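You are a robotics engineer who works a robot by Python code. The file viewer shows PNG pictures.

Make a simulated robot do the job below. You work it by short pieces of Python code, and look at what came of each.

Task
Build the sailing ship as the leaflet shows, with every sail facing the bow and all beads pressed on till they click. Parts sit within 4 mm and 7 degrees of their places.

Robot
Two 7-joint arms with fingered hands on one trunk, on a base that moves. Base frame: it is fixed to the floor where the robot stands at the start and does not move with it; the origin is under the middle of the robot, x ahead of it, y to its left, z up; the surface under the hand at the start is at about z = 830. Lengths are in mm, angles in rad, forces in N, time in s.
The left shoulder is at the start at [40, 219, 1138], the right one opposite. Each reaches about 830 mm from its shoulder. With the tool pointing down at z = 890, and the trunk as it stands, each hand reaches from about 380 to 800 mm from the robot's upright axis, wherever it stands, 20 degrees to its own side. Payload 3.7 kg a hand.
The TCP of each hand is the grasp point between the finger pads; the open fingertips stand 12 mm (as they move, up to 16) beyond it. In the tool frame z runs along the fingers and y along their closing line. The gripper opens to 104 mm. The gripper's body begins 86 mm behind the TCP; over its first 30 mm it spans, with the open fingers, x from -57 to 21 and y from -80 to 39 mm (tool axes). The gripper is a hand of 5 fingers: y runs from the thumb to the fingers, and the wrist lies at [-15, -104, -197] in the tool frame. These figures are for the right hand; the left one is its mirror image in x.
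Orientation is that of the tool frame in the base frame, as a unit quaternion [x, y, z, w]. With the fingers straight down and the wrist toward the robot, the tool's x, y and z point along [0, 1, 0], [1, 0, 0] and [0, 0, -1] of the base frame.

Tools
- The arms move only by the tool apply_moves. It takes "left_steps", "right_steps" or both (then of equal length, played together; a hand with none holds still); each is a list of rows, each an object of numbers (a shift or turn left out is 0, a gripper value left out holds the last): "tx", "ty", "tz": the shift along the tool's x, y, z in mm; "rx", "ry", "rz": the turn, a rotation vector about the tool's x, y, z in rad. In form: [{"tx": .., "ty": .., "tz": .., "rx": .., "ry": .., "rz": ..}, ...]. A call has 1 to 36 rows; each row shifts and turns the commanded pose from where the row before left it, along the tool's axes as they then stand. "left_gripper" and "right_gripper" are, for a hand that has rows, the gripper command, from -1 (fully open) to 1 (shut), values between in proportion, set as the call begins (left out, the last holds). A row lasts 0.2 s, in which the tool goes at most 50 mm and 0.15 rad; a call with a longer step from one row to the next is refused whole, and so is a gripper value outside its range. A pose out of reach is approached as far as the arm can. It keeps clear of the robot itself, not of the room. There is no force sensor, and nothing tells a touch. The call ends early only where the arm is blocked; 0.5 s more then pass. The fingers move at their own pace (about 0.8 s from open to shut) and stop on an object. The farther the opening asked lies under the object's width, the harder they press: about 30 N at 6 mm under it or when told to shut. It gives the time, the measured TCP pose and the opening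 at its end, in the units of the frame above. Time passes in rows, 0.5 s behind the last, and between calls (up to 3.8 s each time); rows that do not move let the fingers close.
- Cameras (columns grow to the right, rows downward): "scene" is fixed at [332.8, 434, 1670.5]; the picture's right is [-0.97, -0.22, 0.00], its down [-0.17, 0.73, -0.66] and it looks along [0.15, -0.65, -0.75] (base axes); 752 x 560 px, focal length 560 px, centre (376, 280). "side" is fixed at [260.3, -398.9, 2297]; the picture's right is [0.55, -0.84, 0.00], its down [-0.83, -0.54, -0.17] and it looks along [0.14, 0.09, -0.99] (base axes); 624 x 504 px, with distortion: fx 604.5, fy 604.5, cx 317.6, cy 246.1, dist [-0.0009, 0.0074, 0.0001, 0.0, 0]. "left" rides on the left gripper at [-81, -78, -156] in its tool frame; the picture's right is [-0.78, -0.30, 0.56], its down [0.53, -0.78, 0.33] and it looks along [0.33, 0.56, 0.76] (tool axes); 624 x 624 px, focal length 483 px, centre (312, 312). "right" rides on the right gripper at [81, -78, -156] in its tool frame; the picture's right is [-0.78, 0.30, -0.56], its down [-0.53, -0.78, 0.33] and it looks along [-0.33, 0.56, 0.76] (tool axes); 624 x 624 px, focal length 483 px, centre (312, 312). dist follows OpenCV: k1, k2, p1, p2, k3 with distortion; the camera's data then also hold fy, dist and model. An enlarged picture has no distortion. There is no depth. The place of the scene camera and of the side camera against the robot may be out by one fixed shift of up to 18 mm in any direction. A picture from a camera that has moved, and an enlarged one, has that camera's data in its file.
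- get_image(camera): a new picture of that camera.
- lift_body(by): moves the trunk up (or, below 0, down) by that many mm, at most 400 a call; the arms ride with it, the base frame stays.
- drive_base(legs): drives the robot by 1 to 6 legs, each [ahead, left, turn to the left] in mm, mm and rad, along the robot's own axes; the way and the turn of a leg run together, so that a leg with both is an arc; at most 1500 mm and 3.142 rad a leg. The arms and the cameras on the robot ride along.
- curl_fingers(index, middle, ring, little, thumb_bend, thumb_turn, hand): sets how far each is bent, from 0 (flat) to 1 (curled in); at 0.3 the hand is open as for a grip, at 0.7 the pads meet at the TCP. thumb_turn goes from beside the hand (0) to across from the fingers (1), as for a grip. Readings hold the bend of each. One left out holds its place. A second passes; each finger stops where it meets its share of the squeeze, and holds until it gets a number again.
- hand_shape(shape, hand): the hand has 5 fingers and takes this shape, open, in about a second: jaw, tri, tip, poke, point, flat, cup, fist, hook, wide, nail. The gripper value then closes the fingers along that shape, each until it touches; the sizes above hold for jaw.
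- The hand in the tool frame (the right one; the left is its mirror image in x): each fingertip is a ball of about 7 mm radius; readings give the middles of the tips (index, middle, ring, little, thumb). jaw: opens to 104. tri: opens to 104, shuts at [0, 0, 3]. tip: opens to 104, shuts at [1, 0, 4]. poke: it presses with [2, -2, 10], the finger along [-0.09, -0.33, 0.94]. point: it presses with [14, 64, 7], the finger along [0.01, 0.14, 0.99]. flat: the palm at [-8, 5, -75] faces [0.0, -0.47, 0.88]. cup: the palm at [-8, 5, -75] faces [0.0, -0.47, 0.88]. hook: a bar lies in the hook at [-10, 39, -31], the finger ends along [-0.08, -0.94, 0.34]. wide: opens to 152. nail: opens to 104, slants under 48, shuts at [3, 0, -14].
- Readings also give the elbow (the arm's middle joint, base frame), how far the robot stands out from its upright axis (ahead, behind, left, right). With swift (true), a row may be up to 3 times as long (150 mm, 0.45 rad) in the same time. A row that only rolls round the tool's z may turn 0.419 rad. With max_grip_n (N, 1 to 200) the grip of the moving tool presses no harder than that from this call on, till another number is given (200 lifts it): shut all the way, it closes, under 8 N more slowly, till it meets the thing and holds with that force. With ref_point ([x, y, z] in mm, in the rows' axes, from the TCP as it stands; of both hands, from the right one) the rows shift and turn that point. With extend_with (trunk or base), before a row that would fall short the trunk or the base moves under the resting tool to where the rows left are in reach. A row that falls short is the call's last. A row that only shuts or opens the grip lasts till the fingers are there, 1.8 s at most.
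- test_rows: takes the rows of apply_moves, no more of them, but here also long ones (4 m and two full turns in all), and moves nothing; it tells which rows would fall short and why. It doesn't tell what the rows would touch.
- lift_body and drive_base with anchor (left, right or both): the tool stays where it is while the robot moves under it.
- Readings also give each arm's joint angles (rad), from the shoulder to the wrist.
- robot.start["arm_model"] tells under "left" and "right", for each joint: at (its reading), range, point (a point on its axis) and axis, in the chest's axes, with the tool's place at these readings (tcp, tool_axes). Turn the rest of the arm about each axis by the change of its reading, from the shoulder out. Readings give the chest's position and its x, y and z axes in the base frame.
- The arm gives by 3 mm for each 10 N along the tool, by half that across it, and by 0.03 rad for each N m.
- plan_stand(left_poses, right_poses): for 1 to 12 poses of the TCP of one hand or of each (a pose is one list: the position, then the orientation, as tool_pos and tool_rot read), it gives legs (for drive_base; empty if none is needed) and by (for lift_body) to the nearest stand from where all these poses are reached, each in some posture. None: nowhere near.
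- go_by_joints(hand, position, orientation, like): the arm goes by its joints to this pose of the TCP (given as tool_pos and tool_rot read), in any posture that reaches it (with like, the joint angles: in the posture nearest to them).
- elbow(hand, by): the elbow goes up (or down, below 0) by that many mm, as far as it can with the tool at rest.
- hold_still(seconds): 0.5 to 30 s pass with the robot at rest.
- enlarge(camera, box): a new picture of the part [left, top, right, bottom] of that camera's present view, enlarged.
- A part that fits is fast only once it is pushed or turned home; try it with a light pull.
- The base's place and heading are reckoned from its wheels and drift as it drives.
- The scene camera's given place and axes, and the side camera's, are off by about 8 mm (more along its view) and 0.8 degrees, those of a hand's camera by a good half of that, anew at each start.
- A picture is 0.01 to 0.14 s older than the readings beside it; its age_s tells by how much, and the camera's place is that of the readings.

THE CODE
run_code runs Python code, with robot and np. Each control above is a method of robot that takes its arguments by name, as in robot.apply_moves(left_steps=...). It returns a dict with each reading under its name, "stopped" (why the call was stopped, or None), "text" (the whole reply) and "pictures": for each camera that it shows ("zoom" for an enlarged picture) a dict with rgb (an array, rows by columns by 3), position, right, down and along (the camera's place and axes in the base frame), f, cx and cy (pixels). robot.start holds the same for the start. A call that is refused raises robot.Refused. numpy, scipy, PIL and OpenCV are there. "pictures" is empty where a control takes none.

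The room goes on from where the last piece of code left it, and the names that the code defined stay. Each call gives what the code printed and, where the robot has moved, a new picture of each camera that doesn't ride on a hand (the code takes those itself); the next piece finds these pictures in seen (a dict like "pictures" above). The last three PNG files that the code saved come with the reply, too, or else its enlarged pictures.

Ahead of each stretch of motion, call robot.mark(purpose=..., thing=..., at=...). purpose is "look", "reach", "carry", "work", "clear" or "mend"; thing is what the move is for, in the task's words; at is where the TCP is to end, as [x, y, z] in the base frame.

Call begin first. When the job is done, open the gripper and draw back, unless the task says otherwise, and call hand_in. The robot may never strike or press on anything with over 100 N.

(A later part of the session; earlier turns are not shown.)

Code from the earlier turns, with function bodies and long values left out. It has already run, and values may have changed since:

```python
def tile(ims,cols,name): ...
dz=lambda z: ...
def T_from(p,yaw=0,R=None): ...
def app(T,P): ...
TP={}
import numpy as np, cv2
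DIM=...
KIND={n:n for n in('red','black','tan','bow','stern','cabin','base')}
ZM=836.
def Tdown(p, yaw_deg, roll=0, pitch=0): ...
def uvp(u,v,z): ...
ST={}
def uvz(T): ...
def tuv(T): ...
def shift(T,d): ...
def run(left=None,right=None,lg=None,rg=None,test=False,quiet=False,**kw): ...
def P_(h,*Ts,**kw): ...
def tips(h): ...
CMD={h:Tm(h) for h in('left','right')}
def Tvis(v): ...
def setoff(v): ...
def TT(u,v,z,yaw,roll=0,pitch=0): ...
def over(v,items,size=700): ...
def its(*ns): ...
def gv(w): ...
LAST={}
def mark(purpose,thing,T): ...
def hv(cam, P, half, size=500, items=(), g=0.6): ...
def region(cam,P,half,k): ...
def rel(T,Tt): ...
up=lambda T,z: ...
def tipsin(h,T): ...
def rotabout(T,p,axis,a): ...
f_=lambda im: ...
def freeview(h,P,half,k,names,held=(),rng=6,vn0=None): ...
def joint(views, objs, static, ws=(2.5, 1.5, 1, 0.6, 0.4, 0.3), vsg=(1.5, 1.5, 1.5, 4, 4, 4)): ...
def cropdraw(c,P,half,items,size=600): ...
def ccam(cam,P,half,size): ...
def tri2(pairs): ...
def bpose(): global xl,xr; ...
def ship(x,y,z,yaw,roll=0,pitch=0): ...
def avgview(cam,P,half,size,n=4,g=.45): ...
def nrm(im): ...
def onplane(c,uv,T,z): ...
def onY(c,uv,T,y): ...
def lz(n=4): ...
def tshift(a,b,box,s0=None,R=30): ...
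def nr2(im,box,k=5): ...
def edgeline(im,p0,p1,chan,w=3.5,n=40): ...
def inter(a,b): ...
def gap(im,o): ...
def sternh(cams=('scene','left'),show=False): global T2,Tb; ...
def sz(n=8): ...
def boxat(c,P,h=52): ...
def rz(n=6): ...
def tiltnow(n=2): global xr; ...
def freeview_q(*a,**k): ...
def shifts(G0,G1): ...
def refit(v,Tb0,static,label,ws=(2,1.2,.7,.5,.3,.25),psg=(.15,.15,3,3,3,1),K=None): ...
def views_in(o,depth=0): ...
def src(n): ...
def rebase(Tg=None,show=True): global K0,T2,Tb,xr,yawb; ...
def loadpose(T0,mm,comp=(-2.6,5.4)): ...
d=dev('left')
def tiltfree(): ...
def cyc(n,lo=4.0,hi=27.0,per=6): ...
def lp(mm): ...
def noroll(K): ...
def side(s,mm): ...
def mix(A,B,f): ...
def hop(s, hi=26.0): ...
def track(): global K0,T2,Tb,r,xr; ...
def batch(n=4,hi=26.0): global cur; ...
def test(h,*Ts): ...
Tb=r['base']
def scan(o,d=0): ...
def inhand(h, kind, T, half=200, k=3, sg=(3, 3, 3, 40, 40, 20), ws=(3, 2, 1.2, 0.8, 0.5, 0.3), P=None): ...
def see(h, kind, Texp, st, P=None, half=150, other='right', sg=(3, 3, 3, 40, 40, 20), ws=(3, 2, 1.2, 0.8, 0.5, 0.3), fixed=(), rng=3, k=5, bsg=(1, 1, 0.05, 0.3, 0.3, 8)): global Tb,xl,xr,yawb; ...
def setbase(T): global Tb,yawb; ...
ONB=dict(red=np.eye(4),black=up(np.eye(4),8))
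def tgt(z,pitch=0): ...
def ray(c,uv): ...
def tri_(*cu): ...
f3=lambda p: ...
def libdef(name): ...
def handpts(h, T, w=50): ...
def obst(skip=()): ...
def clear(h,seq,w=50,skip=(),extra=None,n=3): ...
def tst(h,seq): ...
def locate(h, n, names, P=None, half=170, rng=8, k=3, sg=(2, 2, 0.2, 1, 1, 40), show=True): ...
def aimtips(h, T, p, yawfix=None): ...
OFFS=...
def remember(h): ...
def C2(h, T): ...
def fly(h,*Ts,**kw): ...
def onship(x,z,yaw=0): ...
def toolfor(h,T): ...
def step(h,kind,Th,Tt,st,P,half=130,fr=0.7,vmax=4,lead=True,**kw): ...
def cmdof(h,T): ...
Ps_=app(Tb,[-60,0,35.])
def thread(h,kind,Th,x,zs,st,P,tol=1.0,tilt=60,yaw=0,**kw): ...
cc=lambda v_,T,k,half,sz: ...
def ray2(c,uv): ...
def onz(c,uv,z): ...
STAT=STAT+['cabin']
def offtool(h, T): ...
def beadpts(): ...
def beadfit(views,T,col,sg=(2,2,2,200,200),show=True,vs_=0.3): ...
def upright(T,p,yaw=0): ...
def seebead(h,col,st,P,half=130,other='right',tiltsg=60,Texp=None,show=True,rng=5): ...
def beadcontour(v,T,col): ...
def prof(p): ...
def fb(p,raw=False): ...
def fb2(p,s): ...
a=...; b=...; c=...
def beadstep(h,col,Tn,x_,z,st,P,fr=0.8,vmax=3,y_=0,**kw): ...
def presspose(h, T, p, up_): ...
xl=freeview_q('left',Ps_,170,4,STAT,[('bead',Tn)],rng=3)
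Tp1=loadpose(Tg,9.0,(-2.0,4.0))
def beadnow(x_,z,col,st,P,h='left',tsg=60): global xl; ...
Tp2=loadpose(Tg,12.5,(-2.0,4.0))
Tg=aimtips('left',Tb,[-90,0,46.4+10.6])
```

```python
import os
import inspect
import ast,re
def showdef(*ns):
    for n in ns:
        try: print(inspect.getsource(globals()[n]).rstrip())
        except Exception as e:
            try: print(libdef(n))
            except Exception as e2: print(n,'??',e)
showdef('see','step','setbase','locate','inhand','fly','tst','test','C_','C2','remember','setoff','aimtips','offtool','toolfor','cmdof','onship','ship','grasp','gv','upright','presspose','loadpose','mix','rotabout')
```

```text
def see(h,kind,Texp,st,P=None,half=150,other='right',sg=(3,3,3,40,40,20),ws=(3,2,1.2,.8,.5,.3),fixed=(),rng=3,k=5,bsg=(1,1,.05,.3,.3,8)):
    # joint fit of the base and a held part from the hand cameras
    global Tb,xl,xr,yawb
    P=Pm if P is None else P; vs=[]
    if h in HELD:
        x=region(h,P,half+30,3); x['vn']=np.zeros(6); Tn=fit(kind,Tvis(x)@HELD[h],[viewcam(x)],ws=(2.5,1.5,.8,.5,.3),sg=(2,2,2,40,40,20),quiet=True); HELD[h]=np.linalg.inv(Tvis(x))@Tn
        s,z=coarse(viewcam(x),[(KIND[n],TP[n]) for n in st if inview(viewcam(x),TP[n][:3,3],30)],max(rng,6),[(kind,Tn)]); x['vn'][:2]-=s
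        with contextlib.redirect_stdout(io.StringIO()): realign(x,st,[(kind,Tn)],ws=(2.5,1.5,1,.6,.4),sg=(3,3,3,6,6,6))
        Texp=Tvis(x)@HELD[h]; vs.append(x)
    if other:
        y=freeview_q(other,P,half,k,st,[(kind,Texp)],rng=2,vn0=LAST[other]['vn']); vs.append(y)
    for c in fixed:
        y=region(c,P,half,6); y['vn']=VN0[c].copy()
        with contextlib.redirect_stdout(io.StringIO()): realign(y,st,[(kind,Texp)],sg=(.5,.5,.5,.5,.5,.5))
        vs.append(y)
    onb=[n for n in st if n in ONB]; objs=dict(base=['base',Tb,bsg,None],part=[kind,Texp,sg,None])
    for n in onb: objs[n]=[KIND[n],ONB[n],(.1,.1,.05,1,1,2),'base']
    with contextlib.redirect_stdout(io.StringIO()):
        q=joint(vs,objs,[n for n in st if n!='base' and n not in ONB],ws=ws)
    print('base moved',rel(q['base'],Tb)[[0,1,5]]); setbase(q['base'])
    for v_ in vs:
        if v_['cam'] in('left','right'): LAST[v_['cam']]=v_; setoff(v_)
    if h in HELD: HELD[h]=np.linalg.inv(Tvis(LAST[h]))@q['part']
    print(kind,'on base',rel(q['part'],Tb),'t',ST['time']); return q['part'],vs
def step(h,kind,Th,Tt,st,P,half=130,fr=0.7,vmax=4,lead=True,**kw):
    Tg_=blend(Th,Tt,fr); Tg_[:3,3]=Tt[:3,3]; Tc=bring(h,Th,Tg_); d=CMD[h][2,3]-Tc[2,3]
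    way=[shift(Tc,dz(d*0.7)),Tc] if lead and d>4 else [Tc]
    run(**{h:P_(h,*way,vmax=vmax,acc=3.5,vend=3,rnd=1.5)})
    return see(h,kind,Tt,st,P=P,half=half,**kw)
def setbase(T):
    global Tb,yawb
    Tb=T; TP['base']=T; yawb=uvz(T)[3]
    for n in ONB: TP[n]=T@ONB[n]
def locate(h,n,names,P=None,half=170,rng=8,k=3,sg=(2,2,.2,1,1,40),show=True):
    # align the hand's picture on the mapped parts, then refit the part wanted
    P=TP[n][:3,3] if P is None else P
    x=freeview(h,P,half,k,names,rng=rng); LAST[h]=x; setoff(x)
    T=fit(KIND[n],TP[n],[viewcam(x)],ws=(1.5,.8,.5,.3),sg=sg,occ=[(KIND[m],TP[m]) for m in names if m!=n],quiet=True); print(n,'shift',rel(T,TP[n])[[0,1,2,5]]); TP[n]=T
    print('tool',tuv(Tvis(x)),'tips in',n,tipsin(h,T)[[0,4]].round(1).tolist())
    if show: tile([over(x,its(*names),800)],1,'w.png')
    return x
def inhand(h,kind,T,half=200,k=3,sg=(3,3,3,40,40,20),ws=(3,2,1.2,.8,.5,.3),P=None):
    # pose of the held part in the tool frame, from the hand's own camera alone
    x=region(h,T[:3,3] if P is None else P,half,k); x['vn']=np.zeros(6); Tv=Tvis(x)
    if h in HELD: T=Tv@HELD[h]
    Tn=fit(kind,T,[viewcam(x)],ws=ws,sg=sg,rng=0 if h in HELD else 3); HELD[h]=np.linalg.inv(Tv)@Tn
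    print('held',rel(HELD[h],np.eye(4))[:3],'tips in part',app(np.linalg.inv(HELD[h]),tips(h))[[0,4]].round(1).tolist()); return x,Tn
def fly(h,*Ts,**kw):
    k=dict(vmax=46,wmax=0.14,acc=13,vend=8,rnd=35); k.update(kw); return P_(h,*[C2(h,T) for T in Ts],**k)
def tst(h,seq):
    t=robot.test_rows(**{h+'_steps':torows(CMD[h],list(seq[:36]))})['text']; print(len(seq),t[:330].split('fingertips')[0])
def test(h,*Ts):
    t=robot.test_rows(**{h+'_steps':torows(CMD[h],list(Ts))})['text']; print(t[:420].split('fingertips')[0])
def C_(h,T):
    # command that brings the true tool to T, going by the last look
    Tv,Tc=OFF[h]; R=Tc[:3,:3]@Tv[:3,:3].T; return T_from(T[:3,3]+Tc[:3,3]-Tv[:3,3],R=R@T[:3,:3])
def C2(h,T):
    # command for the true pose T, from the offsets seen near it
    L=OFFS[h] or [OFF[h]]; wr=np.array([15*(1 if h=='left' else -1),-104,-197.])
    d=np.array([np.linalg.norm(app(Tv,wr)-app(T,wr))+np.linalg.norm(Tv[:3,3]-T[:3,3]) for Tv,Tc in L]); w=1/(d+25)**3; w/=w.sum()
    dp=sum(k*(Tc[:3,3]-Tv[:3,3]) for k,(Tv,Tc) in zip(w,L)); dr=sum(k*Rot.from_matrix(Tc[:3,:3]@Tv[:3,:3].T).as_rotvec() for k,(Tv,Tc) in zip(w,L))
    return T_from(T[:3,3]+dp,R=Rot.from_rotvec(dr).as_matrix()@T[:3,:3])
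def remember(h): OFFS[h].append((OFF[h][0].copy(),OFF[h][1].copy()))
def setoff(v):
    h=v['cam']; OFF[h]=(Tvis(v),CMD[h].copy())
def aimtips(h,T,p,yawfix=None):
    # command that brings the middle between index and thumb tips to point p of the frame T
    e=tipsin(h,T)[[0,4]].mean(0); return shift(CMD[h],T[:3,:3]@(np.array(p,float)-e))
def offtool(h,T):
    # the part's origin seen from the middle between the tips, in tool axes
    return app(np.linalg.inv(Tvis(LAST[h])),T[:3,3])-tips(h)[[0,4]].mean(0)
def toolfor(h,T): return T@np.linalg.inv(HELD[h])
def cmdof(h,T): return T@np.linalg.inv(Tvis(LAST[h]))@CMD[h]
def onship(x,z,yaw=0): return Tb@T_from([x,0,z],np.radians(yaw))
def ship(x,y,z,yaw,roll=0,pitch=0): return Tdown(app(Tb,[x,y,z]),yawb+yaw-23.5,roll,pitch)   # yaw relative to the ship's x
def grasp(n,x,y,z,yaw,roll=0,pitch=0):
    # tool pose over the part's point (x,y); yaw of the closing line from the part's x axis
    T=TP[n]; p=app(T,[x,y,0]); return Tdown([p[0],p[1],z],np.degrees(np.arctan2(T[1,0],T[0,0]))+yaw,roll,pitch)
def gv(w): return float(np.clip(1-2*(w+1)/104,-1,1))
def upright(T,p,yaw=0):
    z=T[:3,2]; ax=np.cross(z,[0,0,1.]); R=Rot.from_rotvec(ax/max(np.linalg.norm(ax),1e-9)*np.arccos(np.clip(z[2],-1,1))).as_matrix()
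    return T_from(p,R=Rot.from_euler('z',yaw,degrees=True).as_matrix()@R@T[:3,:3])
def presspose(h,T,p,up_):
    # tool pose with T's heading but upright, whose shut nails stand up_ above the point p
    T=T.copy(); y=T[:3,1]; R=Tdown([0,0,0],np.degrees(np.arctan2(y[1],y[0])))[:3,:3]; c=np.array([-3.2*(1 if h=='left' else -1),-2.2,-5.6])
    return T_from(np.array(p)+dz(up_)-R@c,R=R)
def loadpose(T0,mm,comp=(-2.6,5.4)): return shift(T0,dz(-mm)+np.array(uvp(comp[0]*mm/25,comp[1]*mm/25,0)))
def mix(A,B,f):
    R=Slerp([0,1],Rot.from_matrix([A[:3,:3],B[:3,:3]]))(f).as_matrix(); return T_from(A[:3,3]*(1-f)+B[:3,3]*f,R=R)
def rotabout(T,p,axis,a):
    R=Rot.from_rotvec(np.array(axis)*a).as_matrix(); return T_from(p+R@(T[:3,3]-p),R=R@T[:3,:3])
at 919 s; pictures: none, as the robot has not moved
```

```python
showdef('beadpts','beadcontour','beadfit','seebead','beadstep','beadnow','handpts','obst','clear')
```

```text
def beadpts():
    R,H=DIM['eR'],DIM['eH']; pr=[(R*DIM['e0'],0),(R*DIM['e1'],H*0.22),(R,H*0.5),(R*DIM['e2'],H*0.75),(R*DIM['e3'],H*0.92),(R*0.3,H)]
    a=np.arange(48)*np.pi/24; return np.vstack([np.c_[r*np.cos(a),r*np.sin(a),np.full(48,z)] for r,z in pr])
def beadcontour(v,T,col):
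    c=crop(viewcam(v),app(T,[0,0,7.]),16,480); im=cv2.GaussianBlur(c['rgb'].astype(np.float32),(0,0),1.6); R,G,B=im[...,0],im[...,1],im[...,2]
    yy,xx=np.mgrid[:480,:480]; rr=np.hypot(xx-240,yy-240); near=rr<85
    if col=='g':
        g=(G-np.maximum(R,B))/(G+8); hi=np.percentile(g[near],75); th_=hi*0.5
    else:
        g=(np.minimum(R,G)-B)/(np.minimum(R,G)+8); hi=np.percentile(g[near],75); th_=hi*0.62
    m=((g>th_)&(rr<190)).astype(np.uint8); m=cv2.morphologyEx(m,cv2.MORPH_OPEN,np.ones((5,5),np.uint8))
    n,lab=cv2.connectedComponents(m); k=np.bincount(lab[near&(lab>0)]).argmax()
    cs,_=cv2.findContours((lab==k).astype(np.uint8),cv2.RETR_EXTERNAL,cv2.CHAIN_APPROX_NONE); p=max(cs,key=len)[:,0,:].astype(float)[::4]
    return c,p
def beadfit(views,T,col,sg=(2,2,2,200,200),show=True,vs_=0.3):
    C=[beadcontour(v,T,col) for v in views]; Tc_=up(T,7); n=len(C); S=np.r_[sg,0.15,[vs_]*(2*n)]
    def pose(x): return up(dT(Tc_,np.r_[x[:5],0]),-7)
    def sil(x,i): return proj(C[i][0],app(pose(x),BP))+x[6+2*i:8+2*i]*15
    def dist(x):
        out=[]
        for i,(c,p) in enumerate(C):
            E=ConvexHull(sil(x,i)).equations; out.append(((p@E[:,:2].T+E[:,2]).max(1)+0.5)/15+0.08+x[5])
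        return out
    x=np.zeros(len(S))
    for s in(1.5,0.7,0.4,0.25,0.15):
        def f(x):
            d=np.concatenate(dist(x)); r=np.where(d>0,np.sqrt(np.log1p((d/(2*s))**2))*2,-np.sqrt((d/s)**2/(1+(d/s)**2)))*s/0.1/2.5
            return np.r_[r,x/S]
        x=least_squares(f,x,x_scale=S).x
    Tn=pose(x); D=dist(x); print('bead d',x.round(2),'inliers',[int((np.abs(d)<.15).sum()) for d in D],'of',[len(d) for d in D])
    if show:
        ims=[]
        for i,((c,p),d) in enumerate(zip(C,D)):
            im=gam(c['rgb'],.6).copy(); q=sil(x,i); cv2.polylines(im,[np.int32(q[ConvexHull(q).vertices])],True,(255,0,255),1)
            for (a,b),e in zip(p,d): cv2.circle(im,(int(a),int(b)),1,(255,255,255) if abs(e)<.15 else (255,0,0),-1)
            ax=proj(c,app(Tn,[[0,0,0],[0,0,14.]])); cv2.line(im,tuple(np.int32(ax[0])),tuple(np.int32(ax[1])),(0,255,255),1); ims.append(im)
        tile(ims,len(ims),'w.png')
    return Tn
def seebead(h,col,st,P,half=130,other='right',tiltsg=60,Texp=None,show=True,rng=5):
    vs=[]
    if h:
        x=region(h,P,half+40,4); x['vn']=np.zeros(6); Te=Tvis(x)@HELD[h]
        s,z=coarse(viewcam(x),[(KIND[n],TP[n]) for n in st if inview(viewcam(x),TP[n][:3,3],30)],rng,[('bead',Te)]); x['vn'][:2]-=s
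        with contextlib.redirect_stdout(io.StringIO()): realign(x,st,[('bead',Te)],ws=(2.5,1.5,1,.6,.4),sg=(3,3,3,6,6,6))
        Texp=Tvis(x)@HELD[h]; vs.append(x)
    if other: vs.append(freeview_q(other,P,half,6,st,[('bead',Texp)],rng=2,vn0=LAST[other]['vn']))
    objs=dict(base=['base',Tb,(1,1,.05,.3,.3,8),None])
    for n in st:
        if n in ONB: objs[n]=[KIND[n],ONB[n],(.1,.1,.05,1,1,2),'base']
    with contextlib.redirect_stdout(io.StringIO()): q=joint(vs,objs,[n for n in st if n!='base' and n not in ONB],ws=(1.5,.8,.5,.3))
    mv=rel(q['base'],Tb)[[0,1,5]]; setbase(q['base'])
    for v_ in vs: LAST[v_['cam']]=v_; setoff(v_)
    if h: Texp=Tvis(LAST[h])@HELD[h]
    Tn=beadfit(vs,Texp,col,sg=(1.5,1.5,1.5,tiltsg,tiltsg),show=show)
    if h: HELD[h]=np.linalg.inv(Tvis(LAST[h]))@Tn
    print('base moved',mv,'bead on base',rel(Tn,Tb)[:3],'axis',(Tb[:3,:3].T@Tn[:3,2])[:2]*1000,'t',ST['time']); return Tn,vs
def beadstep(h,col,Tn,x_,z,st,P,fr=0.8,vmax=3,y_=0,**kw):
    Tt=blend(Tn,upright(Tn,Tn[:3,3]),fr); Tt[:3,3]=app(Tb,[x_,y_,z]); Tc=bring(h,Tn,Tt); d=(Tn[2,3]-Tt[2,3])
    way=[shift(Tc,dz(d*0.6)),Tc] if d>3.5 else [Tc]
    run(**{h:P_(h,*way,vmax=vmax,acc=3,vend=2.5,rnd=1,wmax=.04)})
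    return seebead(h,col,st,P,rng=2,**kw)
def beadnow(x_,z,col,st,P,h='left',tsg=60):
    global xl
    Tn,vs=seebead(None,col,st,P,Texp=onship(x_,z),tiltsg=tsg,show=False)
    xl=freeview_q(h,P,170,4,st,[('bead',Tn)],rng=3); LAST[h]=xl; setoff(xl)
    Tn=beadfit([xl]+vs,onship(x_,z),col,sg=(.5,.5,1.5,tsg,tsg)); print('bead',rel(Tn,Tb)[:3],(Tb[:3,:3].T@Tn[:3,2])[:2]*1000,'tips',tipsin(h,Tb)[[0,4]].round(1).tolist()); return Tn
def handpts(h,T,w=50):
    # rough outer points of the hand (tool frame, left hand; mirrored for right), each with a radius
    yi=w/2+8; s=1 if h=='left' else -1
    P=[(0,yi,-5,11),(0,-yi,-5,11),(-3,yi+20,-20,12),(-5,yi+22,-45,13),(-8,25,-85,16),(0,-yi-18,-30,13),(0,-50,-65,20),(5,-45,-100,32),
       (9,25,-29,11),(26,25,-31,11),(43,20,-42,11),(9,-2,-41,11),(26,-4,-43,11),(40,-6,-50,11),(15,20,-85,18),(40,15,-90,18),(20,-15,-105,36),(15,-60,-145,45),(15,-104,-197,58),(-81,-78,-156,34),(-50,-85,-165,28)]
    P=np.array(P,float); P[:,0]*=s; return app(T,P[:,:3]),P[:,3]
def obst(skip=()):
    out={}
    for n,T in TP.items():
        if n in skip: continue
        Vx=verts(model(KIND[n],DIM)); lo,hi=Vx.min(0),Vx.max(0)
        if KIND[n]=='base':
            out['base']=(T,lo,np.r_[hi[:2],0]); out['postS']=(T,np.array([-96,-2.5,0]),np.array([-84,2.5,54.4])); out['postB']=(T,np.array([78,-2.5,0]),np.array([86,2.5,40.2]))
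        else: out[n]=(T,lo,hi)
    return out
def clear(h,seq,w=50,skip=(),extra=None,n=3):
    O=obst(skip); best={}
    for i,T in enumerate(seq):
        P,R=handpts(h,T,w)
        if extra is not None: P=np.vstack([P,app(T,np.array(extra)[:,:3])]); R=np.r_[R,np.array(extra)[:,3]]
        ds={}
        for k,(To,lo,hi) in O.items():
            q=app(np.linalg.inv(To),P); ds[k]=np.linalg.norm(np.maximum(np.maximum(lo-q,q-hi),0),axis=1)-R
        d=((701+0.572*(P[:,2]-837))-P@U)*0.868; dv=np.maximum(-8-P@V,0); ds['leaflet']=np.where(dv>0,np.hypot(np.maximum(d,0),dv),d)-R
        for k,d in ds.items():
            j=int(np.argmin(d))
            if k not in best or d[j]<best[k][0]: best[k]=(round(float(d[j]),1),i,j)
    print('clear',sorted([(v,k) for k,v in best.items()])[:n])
at 919 s; pictures: none, as the robot has not moved
```

```python
showdef('freeview','freeview_q','joint','fixedviews','views_in','tipsin','its','over','cc','tile','none','f3','dz','uvz','uvp','upd','pre','Tcam','fixst','tomap','hv')
```

```text
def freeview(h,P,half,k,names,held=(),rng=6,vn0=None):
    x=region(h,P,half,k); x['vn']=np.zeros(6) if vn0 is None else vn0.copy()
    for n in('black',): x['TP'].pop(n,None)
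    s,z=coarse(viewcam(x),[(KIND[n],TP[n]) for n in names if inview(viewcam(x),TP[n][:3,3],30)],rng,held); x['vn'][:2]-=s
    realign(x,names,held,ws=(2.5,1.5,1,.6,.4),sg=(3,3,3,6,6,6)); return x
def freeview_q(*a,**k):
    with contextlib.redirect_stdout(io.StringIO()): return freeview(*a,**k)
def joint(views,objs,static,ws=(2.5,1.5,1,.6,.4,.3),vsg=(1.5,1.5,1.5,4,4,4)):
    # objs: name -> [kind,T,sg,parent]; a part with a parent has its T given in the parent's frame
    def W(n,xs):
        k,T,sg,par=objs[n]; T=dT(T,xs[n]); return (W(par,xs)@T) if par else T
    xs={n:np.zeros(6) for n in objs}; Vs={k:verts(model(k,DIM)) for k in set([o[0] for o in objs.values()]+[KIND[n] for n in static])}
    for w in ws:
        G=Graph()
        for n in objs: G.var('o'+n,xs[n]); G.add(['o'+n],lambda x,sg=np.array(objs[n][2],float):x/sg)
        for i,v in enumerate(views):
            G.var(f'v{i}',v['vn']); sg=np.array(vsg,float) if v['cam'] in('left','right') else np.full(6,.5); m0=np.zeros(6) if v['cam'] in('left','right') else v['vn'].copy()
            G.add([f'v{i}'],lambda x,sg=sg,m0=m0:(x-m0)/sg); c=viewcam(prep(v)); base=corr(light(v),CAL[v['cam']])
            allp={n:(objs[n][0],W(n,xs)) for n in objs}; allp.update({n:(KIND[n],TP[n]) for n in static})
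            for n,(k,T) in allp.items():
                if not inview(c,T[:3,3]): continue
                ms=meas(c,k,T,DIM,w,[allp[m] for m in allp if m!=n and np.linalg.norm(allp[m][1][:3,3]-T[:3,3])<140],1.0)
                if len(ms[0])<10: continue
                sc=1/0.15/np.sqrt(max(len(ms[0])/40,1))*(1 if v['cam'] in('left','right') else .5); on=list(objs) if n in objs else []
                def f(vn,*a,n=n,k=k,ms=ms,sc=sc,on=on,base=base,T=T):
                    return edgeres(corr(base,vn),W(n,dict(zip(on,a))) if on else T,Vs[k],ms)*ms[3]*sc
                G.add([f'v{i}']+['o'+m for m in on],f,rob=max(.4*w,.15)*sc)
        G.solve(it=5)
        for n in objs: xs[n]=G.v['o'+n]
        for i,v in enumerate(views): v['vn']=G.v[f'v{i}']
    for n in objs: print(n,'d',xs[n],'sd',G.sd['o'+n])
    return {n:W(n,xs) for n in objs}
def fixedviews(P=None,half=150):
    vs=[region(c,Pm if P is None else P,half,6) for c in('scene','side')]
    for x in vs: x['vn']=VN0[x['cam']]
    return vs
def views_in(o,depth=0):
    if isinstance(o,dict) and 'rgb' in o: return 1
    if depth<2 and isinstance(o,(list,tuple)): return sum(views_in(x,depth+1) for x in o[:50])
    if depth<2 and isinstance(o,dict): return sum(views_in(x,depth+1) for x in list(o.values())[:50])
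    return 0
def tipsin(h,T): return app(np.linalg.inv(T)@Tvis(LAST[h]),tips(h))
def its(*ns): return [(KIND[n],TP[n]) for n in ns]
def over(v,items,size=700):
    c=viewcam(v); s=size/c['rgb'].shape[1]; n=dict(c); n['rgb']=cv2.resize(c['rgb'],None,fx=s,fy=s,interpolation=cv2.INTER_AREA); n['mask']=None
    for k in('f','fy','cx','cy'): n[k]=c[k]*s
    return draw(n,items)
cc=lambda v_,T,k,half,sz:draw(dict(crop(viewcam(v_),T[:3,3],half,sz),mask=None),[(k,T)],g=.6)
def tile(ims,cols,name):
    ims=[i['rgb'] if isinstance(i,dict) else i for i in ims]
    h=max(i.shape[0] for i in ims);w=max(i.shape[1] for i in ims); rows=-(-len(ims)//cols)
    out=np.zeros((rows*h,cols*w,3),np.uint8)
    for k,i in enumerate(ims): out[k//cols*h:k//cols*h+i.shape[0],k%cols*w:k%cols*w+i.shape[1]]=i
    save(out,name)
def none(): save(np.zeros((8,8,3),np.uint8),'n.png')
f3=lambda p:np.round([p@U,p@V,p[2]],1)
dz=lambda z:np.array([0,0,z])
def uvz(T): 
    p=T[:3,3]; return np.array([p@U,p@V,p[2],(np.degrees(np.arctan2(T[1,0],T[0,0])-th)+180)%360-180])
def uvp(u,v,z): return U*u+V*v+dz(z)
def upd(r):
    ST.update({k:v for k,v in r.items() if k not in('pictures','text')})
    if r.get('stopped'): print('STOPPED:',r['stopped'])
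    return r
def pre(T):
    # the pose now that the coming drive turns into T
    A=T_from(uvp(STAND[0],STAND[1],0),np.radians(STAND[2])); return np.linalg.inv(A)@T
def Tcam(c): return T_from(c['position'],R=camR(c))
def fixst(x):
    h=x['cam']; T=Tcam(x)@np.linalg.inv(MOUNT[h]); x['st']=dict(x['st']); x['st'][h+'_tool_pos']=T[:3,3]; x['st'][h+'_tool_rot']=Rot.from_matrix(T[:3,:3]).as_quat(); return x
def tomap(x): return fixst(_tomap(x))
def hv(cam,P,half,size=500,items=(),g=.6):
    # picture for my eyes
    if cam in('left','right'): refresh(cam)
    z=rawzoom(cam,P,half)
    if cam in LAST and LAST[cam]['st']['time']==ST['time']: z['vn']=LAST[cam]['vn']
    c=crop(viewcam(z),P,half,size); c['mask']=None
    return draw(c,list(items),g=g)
at 919 s; pictures: none, as the robot has not moved
```

```python
for n in TP: print(n,KIND[n],uvz(TP[n]).round(1))
print({k:round(v,2) for k,v in DIM.items()})
print({k:v for k,v in ST.items()})
a=robot.get_image('scene')['pictures']['scene']; b=robot.get_image('side')['pictures']['side']; c=robot.get_image('right')['pictures']['right']; d=robot.get_image('left')['pictures']['left']
tile([a,b,c,d],2,'w.png')
```

```text
base base [ 521.2 -341.8  861.3  -83.3]
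sRL sailR [520.3 206.9 837.3 179.7]
sWL sailW [519.8 106.9 837.3 179.7]
sOL sailO [388.2 196.6 837.3 179.7]
sW1 sailW [ 441.6 -270.8  837.3  179.7]
sW2 sailW [ 441.1 -362.8  837.3  179.7]
mA mastM [519.6 318.  860.1   0.3]
kmA socket [519.4 318.  837.3  -0.7]
mB mastZ [519.3 280.1 860.5  -0.1]
kmB socket [519.2 280.  837.3  -0.1]
yM bead [ 669.1 -139.1  837.3   23.5]
gL bead [674.3 172.1 837.3  23.5]
yL bead [451.1 138.6 837.3  23.5]
yR bead [ 543.7 -527.1  837.3   23.5]
sO2 sailO [ 388.6 -262.5  837.3  179.7]
sRR sailR [ 440.5 -462.9  837.3  179.7]
kmF socket [ 438.6 -535.7  837.3   -0.7]
mF mastF [ 438.6 -535.9  860.4   -0.7]
red red [ 521.2 -341.8  861.3  -83.3]
black black [ 521.2 -341.8  869.3  -83.3]
tan tan [ 521.1 -341.6  877.3  -83.4]
bow bow [ 530.8 -423.3  885.3  -83.3]
stern stern [ 510.7 -252.4  885.3  -83.3]
cabin cabin [ 510.7 -252.4  893.3  -83.3]
{'t': 8.0, 'hm': np.float64(-50.0), 'hf': np.float64(50.0), 'hs': np.float64(6.46), 'xs': np.float64(-90.0), 'sl': np.float64(12.72), 'sw': np.float64(5.61), 'xb': np.float64(82.01), 'bl': np.float64(8.62), 'redx0': np.float64(-103.97), 'redy0': np.float64(13.31), 'redx1': np.float64(-90.06), 'redw': np.float64(19.01), 'redx2': np.float64(53.72), 'redx3': np.float64(82.57), 'redy3': np.float64(13.71), 'redx4': np.float64(106.06), 'redy4': np.float64(1.95), 'blackx0': np.float64(-109.98), 'blacky0': np.float64(16.8), 'blackx1': np.float64(-96.16), 'blackw': np.float64(23.96), 'blackx2': np.float64(65.95), 'blackx3': np.float64(94.62), 'blacky3': np.float64(17.2), 'blackx4': np.float64(118.04), 'blacky4': np.float64(1.91), 'tanx0': np.float64(-116.03), 'tany0': np.float64(20.28), 'tanx1': np.float64(-101.92), 'tanw': np.float64(29.01), 'tanx2': np.float64(78.1), 'tanx3': np.float64(106.73), 'tany3': np.float64(20.86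), 'tanx4': np.float64(130.08), 'tany4': np.float64(2.05), 'bx0': np.float64(-12.97), 'by0': np.float64(26.93), 'bx1': np.float64(24.12), 'by1': np.float64(19.87), 'bx2': np.float64(45.99), 'by2': np.float64(2.03), 'sx0': np.float64(-26.01), 'sy0': np.float64(19.96), 'sx1': np.float64(-12.08), 'sy1': np.float64(28.01), 'sx2': np.float64(22.03), 'cx': np.float64(-0.01), 'cl': np.float64(34.01), 'cw': np.float64(32.03), 'ch': np.float64(13.9), 'Bx0': np.float64(-125.04), 'Bx1': np.float64(125.07), 'Bw': np.float64(54.87), 'Bc': np.float64(3.9), 'Bh': np.float64(23.96), 'Ps': np.float64(-90.05), 'Pb': np.float64(82.02), 'Psl': np.float64(12.15), 'Pbl': np.float64(8.23), 'Pw': np.float64(4.77), 'Psh': np.float64(48.25), 'Pbh': np.float64(34.13), 'pr': np.float64(2.25), 'ph': np.float64(6.11), 'hR': np.float64(39.98), 'hW': np.float64(31.99), 'hO': np.float64(24.01), 'so': np.float64(13.08), 'si': np.float64(6.6), 'yd': np.float64(1.16), 'yx': np.float64(8.01), 'yt': np.float64(3.04), 'yh': np.float64(2.46), 'ylR': np.float64(80.0), 'ylW': np.float64(64.0), 'ylO': np.float64(48.0), 'cx0': np.float64(6.49), 'ct': np.float64(1.38), 'wbR': np.float64(83.7), 'wtR': np.float64(72.15), 'wbW': np.float64(67.89), 'wtW': np.float64(56.25), 'wbO': np.float64(51.24), 'wtO': np.float64(40.29), 'cz': np.float64(0.11), 'mlM': np.float64(110.93), 'mlZ': np.float64(71.9), 'mlF': 87.94, 'mc': np.float64(12.0), 'mh': np.float64(13.74), 'mw': np.float64(5.99), 'mf': 20.0, 'ko': np.float64(16.92), 'kh': 13.75, 'eR': np.float64(7.54), 'eH': np.float64(13.82), 'e0': np.float64(0.77), 'e1': np.float64(0.96), 'e2': np.float64(0.98), 'e3': np.float64(0.87)}
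{'stopped': None, 'time': 917.6, 'left_tool_pos': [366.8, -437.1, 908.5], 'left_tool_rot': [0.99, -0.144, 0.005, 0.003], 'left_width': 11.4, 'left_shape': 'nail', 'left_bend': [0.74, 0.95, 0.97, 0.98, 0.5, 1.0], 'left_fingertips': [[-3.1, 11.1, -13.5], [9.3, -4.2, -50.0], [24.3, -7.1, -57.6], [36.6, -8.2, -63.9], [-2.7, -15.2, -15.8]], 'left_joint angles': [1.03, 0.958, -1.222, 1.962, 1.368, -0.946, -0.209], 'left_elbow': [424.5, -45.1, 1108.2], 'right_tool_pos': [209.1, -786.7, 1012.1], 'right_tool_rot': [0.295, 0.943, 0.15, 0.045], 'right_width': 62.8, 'right_shape': 'tri', 'right_bend': [0.46, 0.46, 0.95, 0.96, 0.46, 1.0], 'right_fingertips': [[9.1, 39.2, 3.9], [-9.1, 37.7, 4.3], [-24.5, -7.0, -54.9], [-36.1, -7.3, -61.2], [0.1, -38.6, 3.0]], 'right_joint angles': [1.325, 0.641, -1.098, 0.82, 2.169, -1.646, -1.504], 'right_elbow': [-94.9, -734.3, 1149.1], 'trunk travel left (down, up)': [-443.0, 29.0], 'robot x, y, heading': [-50.2, -243.7, -0.744], 'stands out': [640.0, 313.0, 540.0, 468.0], 'chest position': [-47.5, -245.3, 1204.3], 'chest axes': [[0.7355, -0.6776, -0.0031], [0.6776, 0.7355, 0.0003], [0.0021, -0.0023, 1.0]], "left joints allow a turn about the tool's z of": [2.967, -2.793], "right joints allow a turn about the tool's z of": [4.189, -0.349], 'taken': ''}
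Traceback (most recent call last):
  File "code251", line 4, in <module>
    a=robot.get_image('scene')['pictures']['scene']; b=robot.get_image('side')['pictures']['side']; c=robot.get_image('right')['pictures']['right']; d=robot.get_image('left')['pictures']['left']
      ~~~~~~~~~~~~~~~^^^^^^^^^
TypeError: Robot.__getattr__.<locals>.call() takes 0 positional arguments but 1 was given
at 919 s; pictures: none, as the robot has not moved
```

```python
ims=[robot.get_image(camera=c)['pictures'][c] for c in('scene','side','right','left')]
tile(ims,2,'w.png'); print(STAT)
```

```text
['base', 'black', 'tan', 'bow', 'stern', 'sW1', 'sW2', 'sO2', 'sRR', 'yR', 'cabin']
at 919 s; pictures: w.png
```

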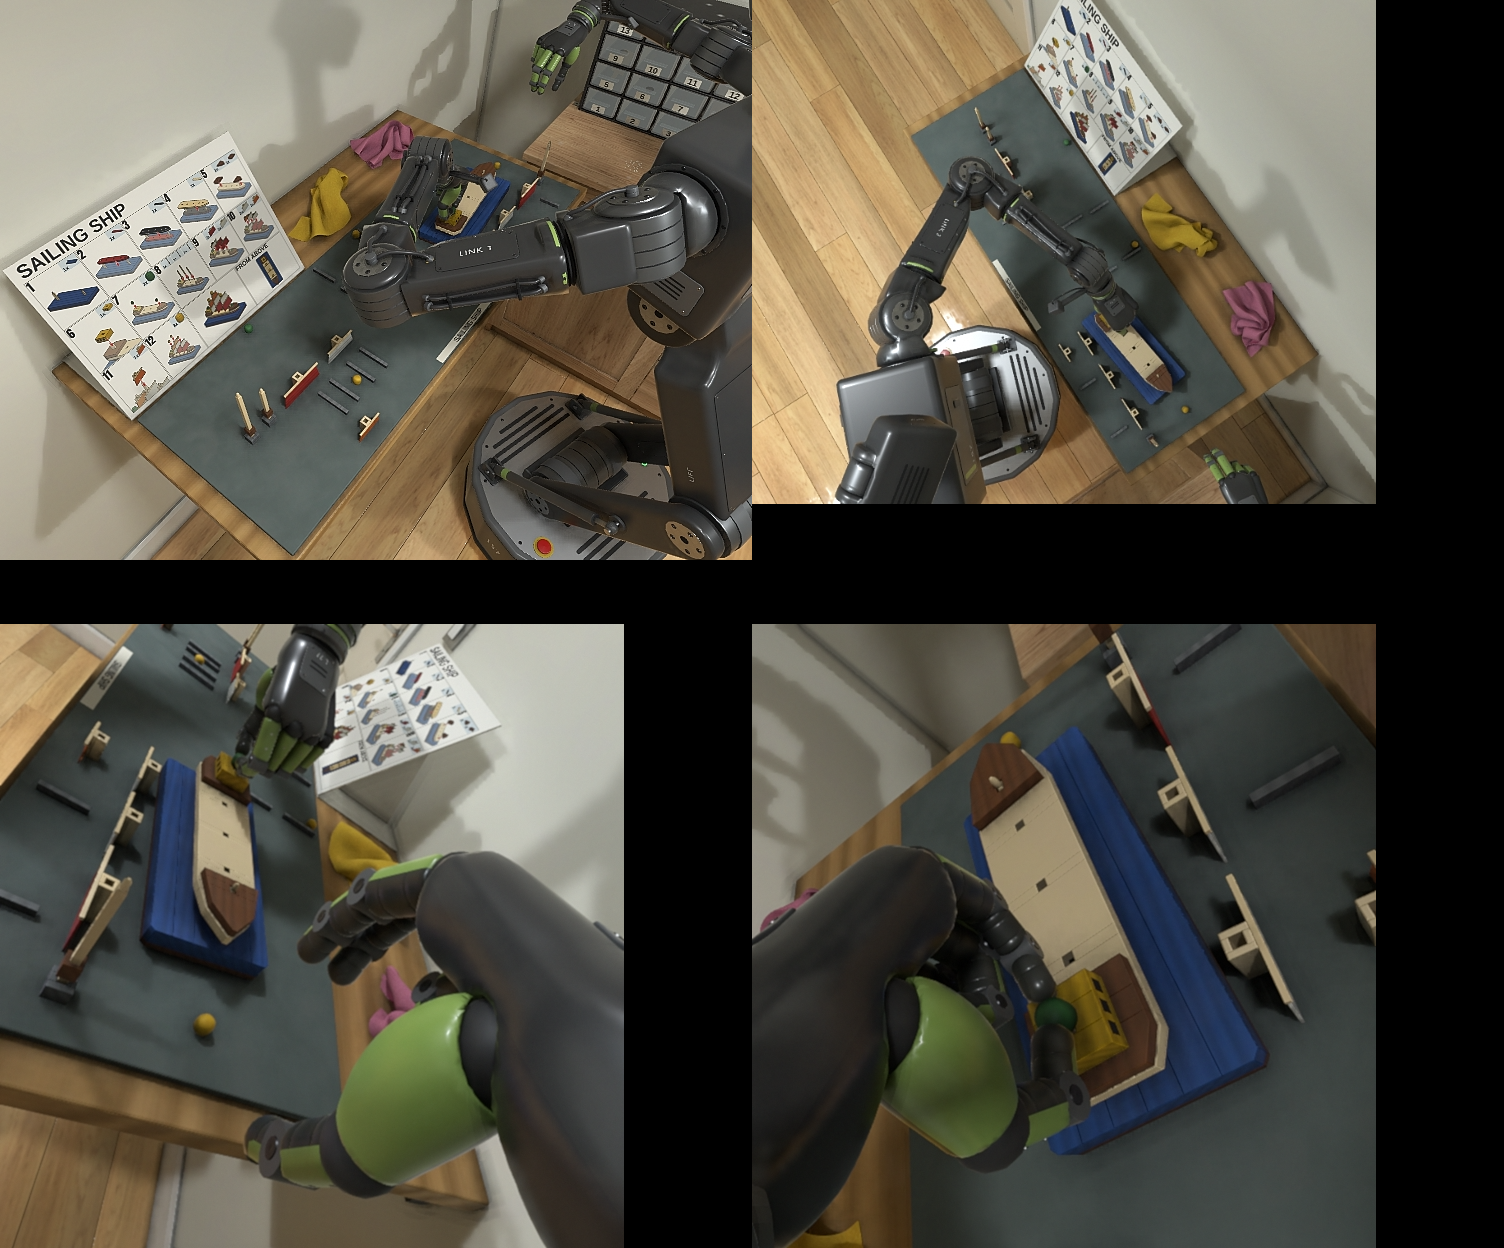

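```python
ONB['gM']=T_from([-90,0,46.4],0); setbase(Tb)
pB=TP['gL'][:3,3]
for yaw,roll in((70,0),(60,0),(80,0),(50,0),(-75,-20),(-75,20),(-60,-20),(-60,20)):
    T=Tdown([pB[0],pB[1],833.5],yaw-23.5,roll); print(yaw,roll,f3(app(T,[15,-104,-197])),end=' '); clear('left',[T],w=24,skip=('gL',))
TgG=Tdown([pB[0],pB[1],833.5],65-23.5)
T0_=Tvis(LAST['left'])
seq=fly('left',shift(T0_,dz(45)+np.array(uvp(10,10,0))),TT(610,-110,965,-35),TT(650,90,950,40),shift(TgG,dz(65)+np.array(uvp(-5,-5,0))),shift(TgG,dz(24)),rnd=25)
tst('left',seq); clear('left',seq,w=24,skip=('gM',))
print(len(OFFS['left']),[ (tuv(a).round(0).tolist(),f3(b[:3,3]-a[:3,3]).tolist()) for a,b in OFFS['left']])
```

```text
70 0 [ 624.6   79.5 1030.5] clear [((5.1, 0, 2), 'leaflet'), ((97.1, 0, 13), 'sRL'), ((104.9, 0, 13), 'sWL')]
60 0 [ 609.3   89.5 1030.5] clear [((-0.2, 0, 2), 'leaflet'), ((99.0, 0, 13), 'sRL'), ((104.9, 0, 7), 'sWL')]
80 0 [ 641.4   72.3 1030.5] clear [((7.4, 0, 19), 'leaflet'), ((96.3, 0, 13), 'sRL'), ((102.0, 0, 13), 'sWL')]
50 0 [ 595.9  102.1 1030.5] clear [((-4.9, 0, 2), 'leaflet'), ((98.2, 0, 7), 'sRL'), ((99.3, 0, 6), 'sWL')]
-75 -20 [ 726.   293.6 1013.5] clear [((-27.6, 0, 10), 'leaflet'), ((97.3, 0, 19), 'mA'), ((97.4, 0, 19), 'mB')]
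-75 20 [ 595.9  258.7 1023.7] clear [((9.7, 0, 0), 'leaflet'), ((27.8, 0, 19), 'mB'), ((41.1, 0, 19), 'sRL')]
-60 -20 [ 692.8  302.9 1013.5] clear [((-27.1, 0, 10), 'leaflet'), ((88.6, 0, 19), 'mB'), ((92.7, 0, 19), 'mA')]
-60 20 [ 576.1  235.5 1023.7] clear [((5.4, 0, 0), 'leaflet'), ((41.1, 0, 19), 'sRL'), ((44.9, 0, 18), 'mA')]
25 every row is in reach
left 
clear [((3.8, 0, 1), 'postS'), ((4.3, 0, 1), 'cabin'), ((4.8, 24, 1), 'gL')]
12 [([521.0, -342.0, 873.0, 6.0], [-0.1, -1.5, -1.4]), ([591.0, 60.0, 868.0, -7.0], [3.6, -2.0, 0.3]), ([410.0, 328.0, 845.0, -6.0], [7.6, -0.7, -1.3]), ([493.0, -266.0, 897.0, -83.0], [-0.2, -2.4, -1.0]), ([532.0, -437.0, 903.0, 7.0], [-0.6, 0.4, -0.2]), ([643.0, 277.0, 875.0, 1.0], [5.4, -2.9, 1.6]), ([635.0, 270.0, 846.0, 8.0], [5.7, -1.9, 0.9]), ([512.0, -249.0, 918.0, -84.0], [1.4, -2.1, -0.2]), ([582.0, 307.0, 863.0, -58.0], [6.6, -2.7, 1.0]), ([513.0, -253.0, 921.0, -84.0], [1.3, -1.9, -0.7]), ([609.0, -201.0, 857.0, -83.0], [2.0, -3.9, -0.4]), ([514.0, -253.0, 916.0, -83.0], [1.5, -2.4, -0.7])]
at 919 s; pictures: scene, side
```

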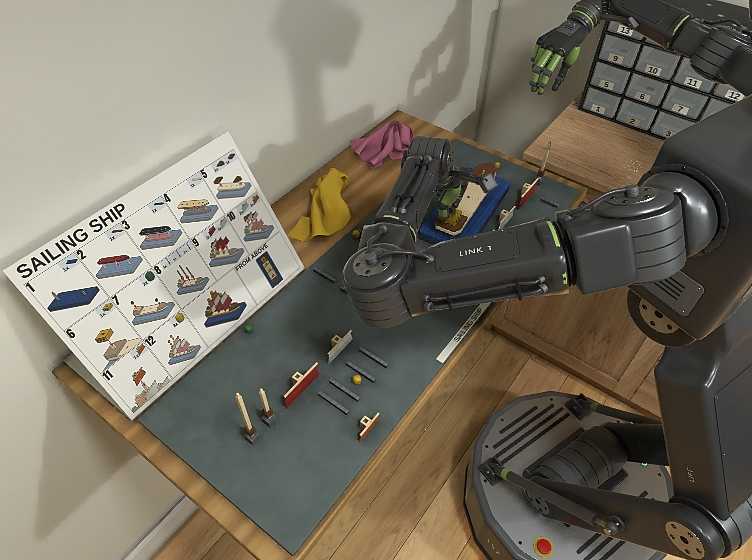

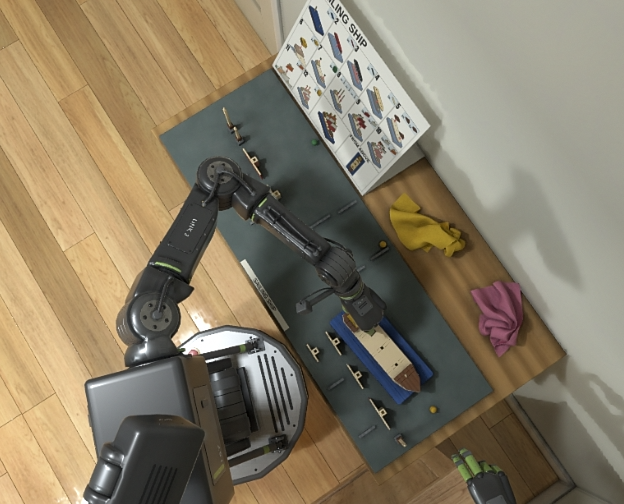

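```python
def gpose(p,yaw,roll=0,pitch=0,c=(-3,-2,-11.3),h='left'):
    # tool pose that has the point p at c in the tool frame
    T=Tdown([0,0,0],yaw-23.5,roll,pitch); c=np.array(c,float)*[1 if h=='left' else -1,1,1]; T[:3,3]=np.array(p)-T[:3,:3]@c; return T
TgG=gpose(pB+dz(7.8),-80,15); print(tuv(TgG)); clear('left',[TgG],w=24,skip=('gL',))
mark('clear','green bead',shift(CMD['left'],dz(20)))
run(left=[CMD['left']],lg=gv(24),max_grip_n=20); print(tips('left')[[0,4]])
seq=fly('left',shift(T0_,dz(38)),TT(600,-110,960,-75,5),TT(645,90,945,-78,12),shift(TgG,dz(65)+np.array(uvp(-5,-3,0))),shift(TgG,dz(24)),rnd=22,acc=10)
tst('left',seq); clear('left',seq,w=24,skip=('gM',))
```

```text
[680.34 171.12 834.96 -80.  ]
clear [((2.4, 0, 10), 'leaflet'), ((24.9, 0, 19), 'mB'), ((54.1, 0, 19), 'mA')]
left t 919.8 rows 1 cmd [ 515.06 -254.9   908.96  -83.49] dev [-4.05  0.79 -0.56 -0.76  2.76  7.56] w 24.1
[[ -1.9  19.6 -12.8]
 [ -3.2 -20.2 -15.1]]
17 every row is in reach
left 
clear [((1.2, 0, 1), 'postS'), ((2.5, 0, 1), 'cabin'), ((4.4, 16, 1), 'gL')]
at 920 s; pictures: scene, side
```

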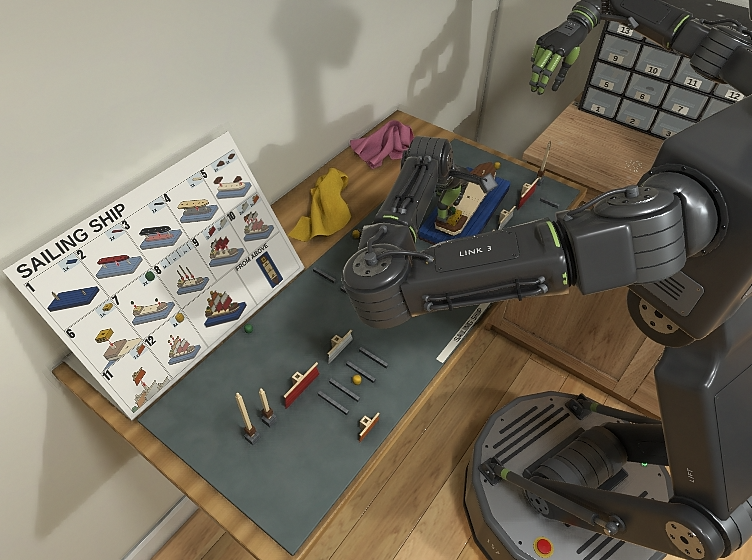

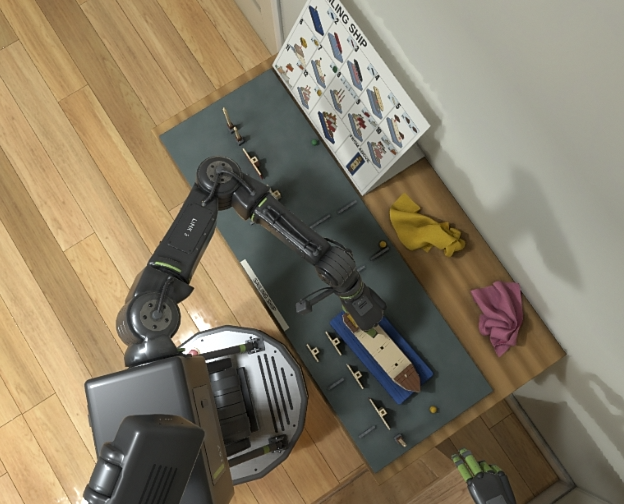

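```python
Tn=beadnow(-90,46.6,'g',STAT,Ps_)
import shutil; shutil.copy('w.png','w2.png')
TgG=gpose(pB+dz(7.8),-78,19); clear('left',[TgG],w=24,skip=('gL',))
T0_=Tvis(LAST['left'])
seq=fly('left',shift(T0_,dz(38)),TT(600,-110,960,-75,7),TT(645,90,945,-77,15),shift(TgG,dz(65)+np.array(uvp(-5,-3,0))),shift(TgG,dz(24)),rnd=22,acc=10)
tst('left',seq); clear('left',seq[2:],w=24,skip=('gM',))
mark('reach','green bead',TgG)
run(left=seq); print(tips('left')[[0,4]])
x=region('left',pB,260,2); x['vn']=np.zeros(6); tile([over(x,its('gL','sRL','sWL','mB','kmB','yL'),900)],1,'w.png')
```

```text
bead d [ -0.28  -0.22   0.04   5.6  -26.31   0.12  -0.01  -0.01] inliers [72] of [186]
base moved [ 0.03  0.01 -0.18] bead on base [-90.13  -0.21  46.65] axis [-26.28  -5.61] t 919.8
bead d [-0.35 -0.07 -0.08 75.22 58.45 -0.17  0.2   0.04  0.16 -0.01] inliers [99, 48] of [191, 188]
bead [-90.76   0.46  46.56] [ 58.36 -75.1 ] tips [[-70.3, 1.0, 60.4], [-110.1, -0.6, 62.6]]
clear [((5.6, 0, 0), 'leaflet'), ((23.7, 0, 19), 'mB'), ((46.4, 0, 19), 'sRL')]
17 every row is in reach
left 
clear [((4.7, 14, 1), 'gL'), ((13.6, 14, 0), 'leaflet'), ((25.9, 0, 0), 'postS')]
left t 924.3 rows 17 cmd [686.42 169.13 860.46 -78.59] dev [-7.33  3.25 -1.66 -3.86  8.4   7.65] w 24.1
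[[ -1.9  19.6 -12.8]
 [ -3.2 -20.2 -15.1]]
at 924 s; pictures: scene, side, w2.png, w.png
```

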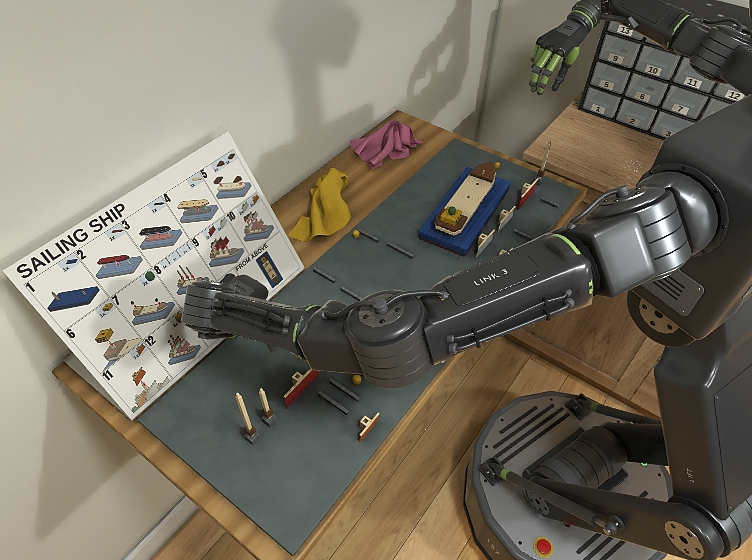

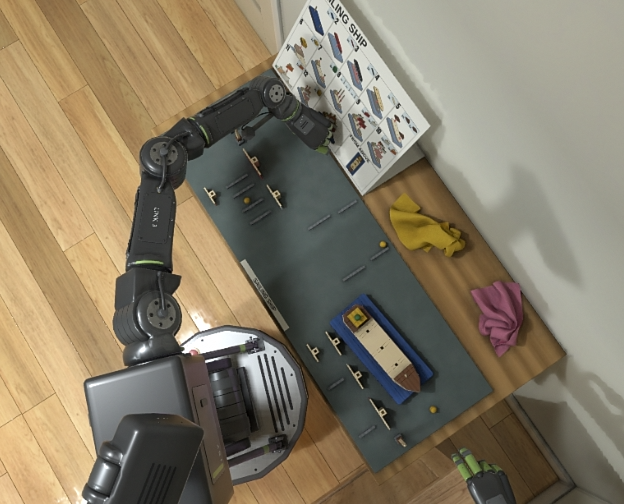

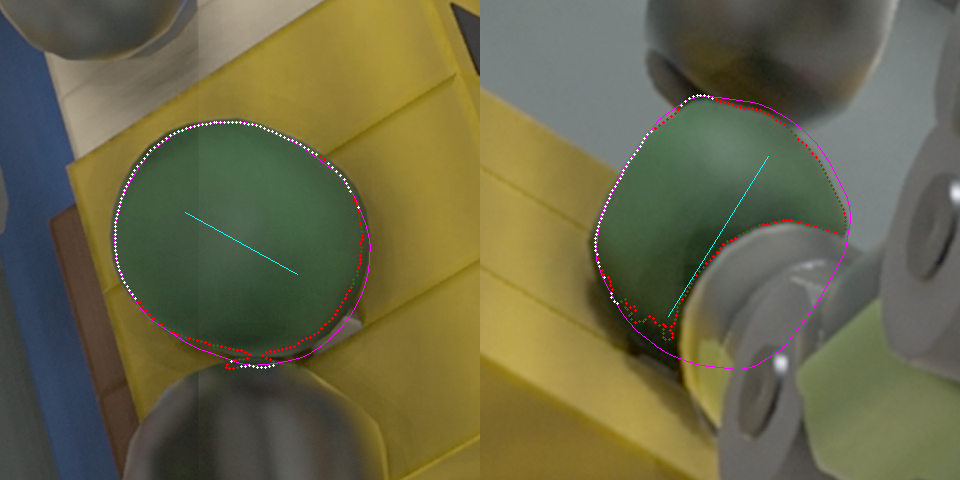

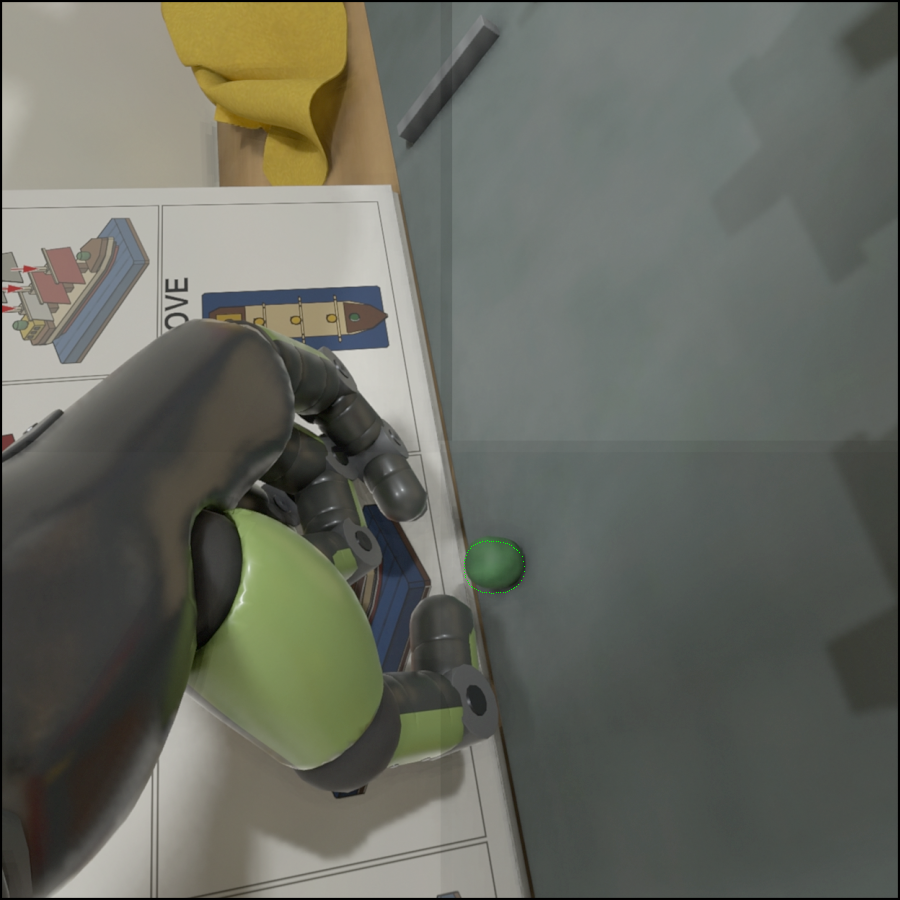

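```python
def beadonmat(h,n,col,show=True):
    x=region(h,TP[n][:3,3]+dz(7),40,6); x['vn']=np.zeros(6); LAST[h]=x; setoff(x)
    T=beadfit([x],TP[n],col,sg=(3,3,.05,1,1),show=show,vs_=0.02); print(n,'shift',f3(T[:3,3]-TP[n][:3,3])); TP[n]=T
    print('tool',tuv(Tvis(x)),'centre from tips (tool)',offtool(h,up(T,7.4)).round(2)); return x
x=beadonmat('left','gL','g'); remember('left')
def aimc(h,p,c=(0,0,3.0)):
    # command that has the point p at c (tool axes) from the middle between the tips
    Tv=Tvis(LAST[h]); e=app(np.linalg.inv(Tv),p)-tips(h)[[0,4]].mean(0)-np.array(c); return shift(CMD[h],Tv[:3,:3]@e)
Tg=aimc('left',TP['gL'][:3,3]+dz(7.8),(0,0,2.9)); print(tuv(Tg))
run(left=P_('left',shift(Tg,dz(15)),Tg,vmax=8,acc=5,vend=3,rnd=3))
x=beadonmat('left','gL','g'); print('tips z',app(Tvis(x),tips('left'))[[0,4],2]-ZM)
tile([hv('left',TP['gL'][:3,3]+dz(8),32,700,its('gL'))],1,'w2.png')
```

```text
bead d [-1.42 -0.57  0.   -0.03  0.01 -0.14 -0.   -0.  ] inliers [177] of [184]
gL shift [-1.1 -1.1  0. ]
tool [679.33 173.19 859.8  -78.41] centre from tips (tool) [-8.4   1.22 26.2 ]
[686.17 167.82 836.1  -78.59]
left t 925.6 rows 5 cmd [686.17 167.82 836.1  -78.59] dev [-7.43  3.1  -0.3  -3.86  8.4   7.65] w 24.1
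bead d [ 1.67 -0.8   0.    0.07 -0.05 -0.47 -0.   -0.  ] inliers [70] of [201]
gL shift [ 1.8 -0.1  0. ]
tool [681.09 170.46 836.09 -78.24] centre from tips (tool) [-0.2  -1.37  3.92]
tips z [10.34 12.03]
at 926 s; pictures: scene, side, w.png, w2.png
```

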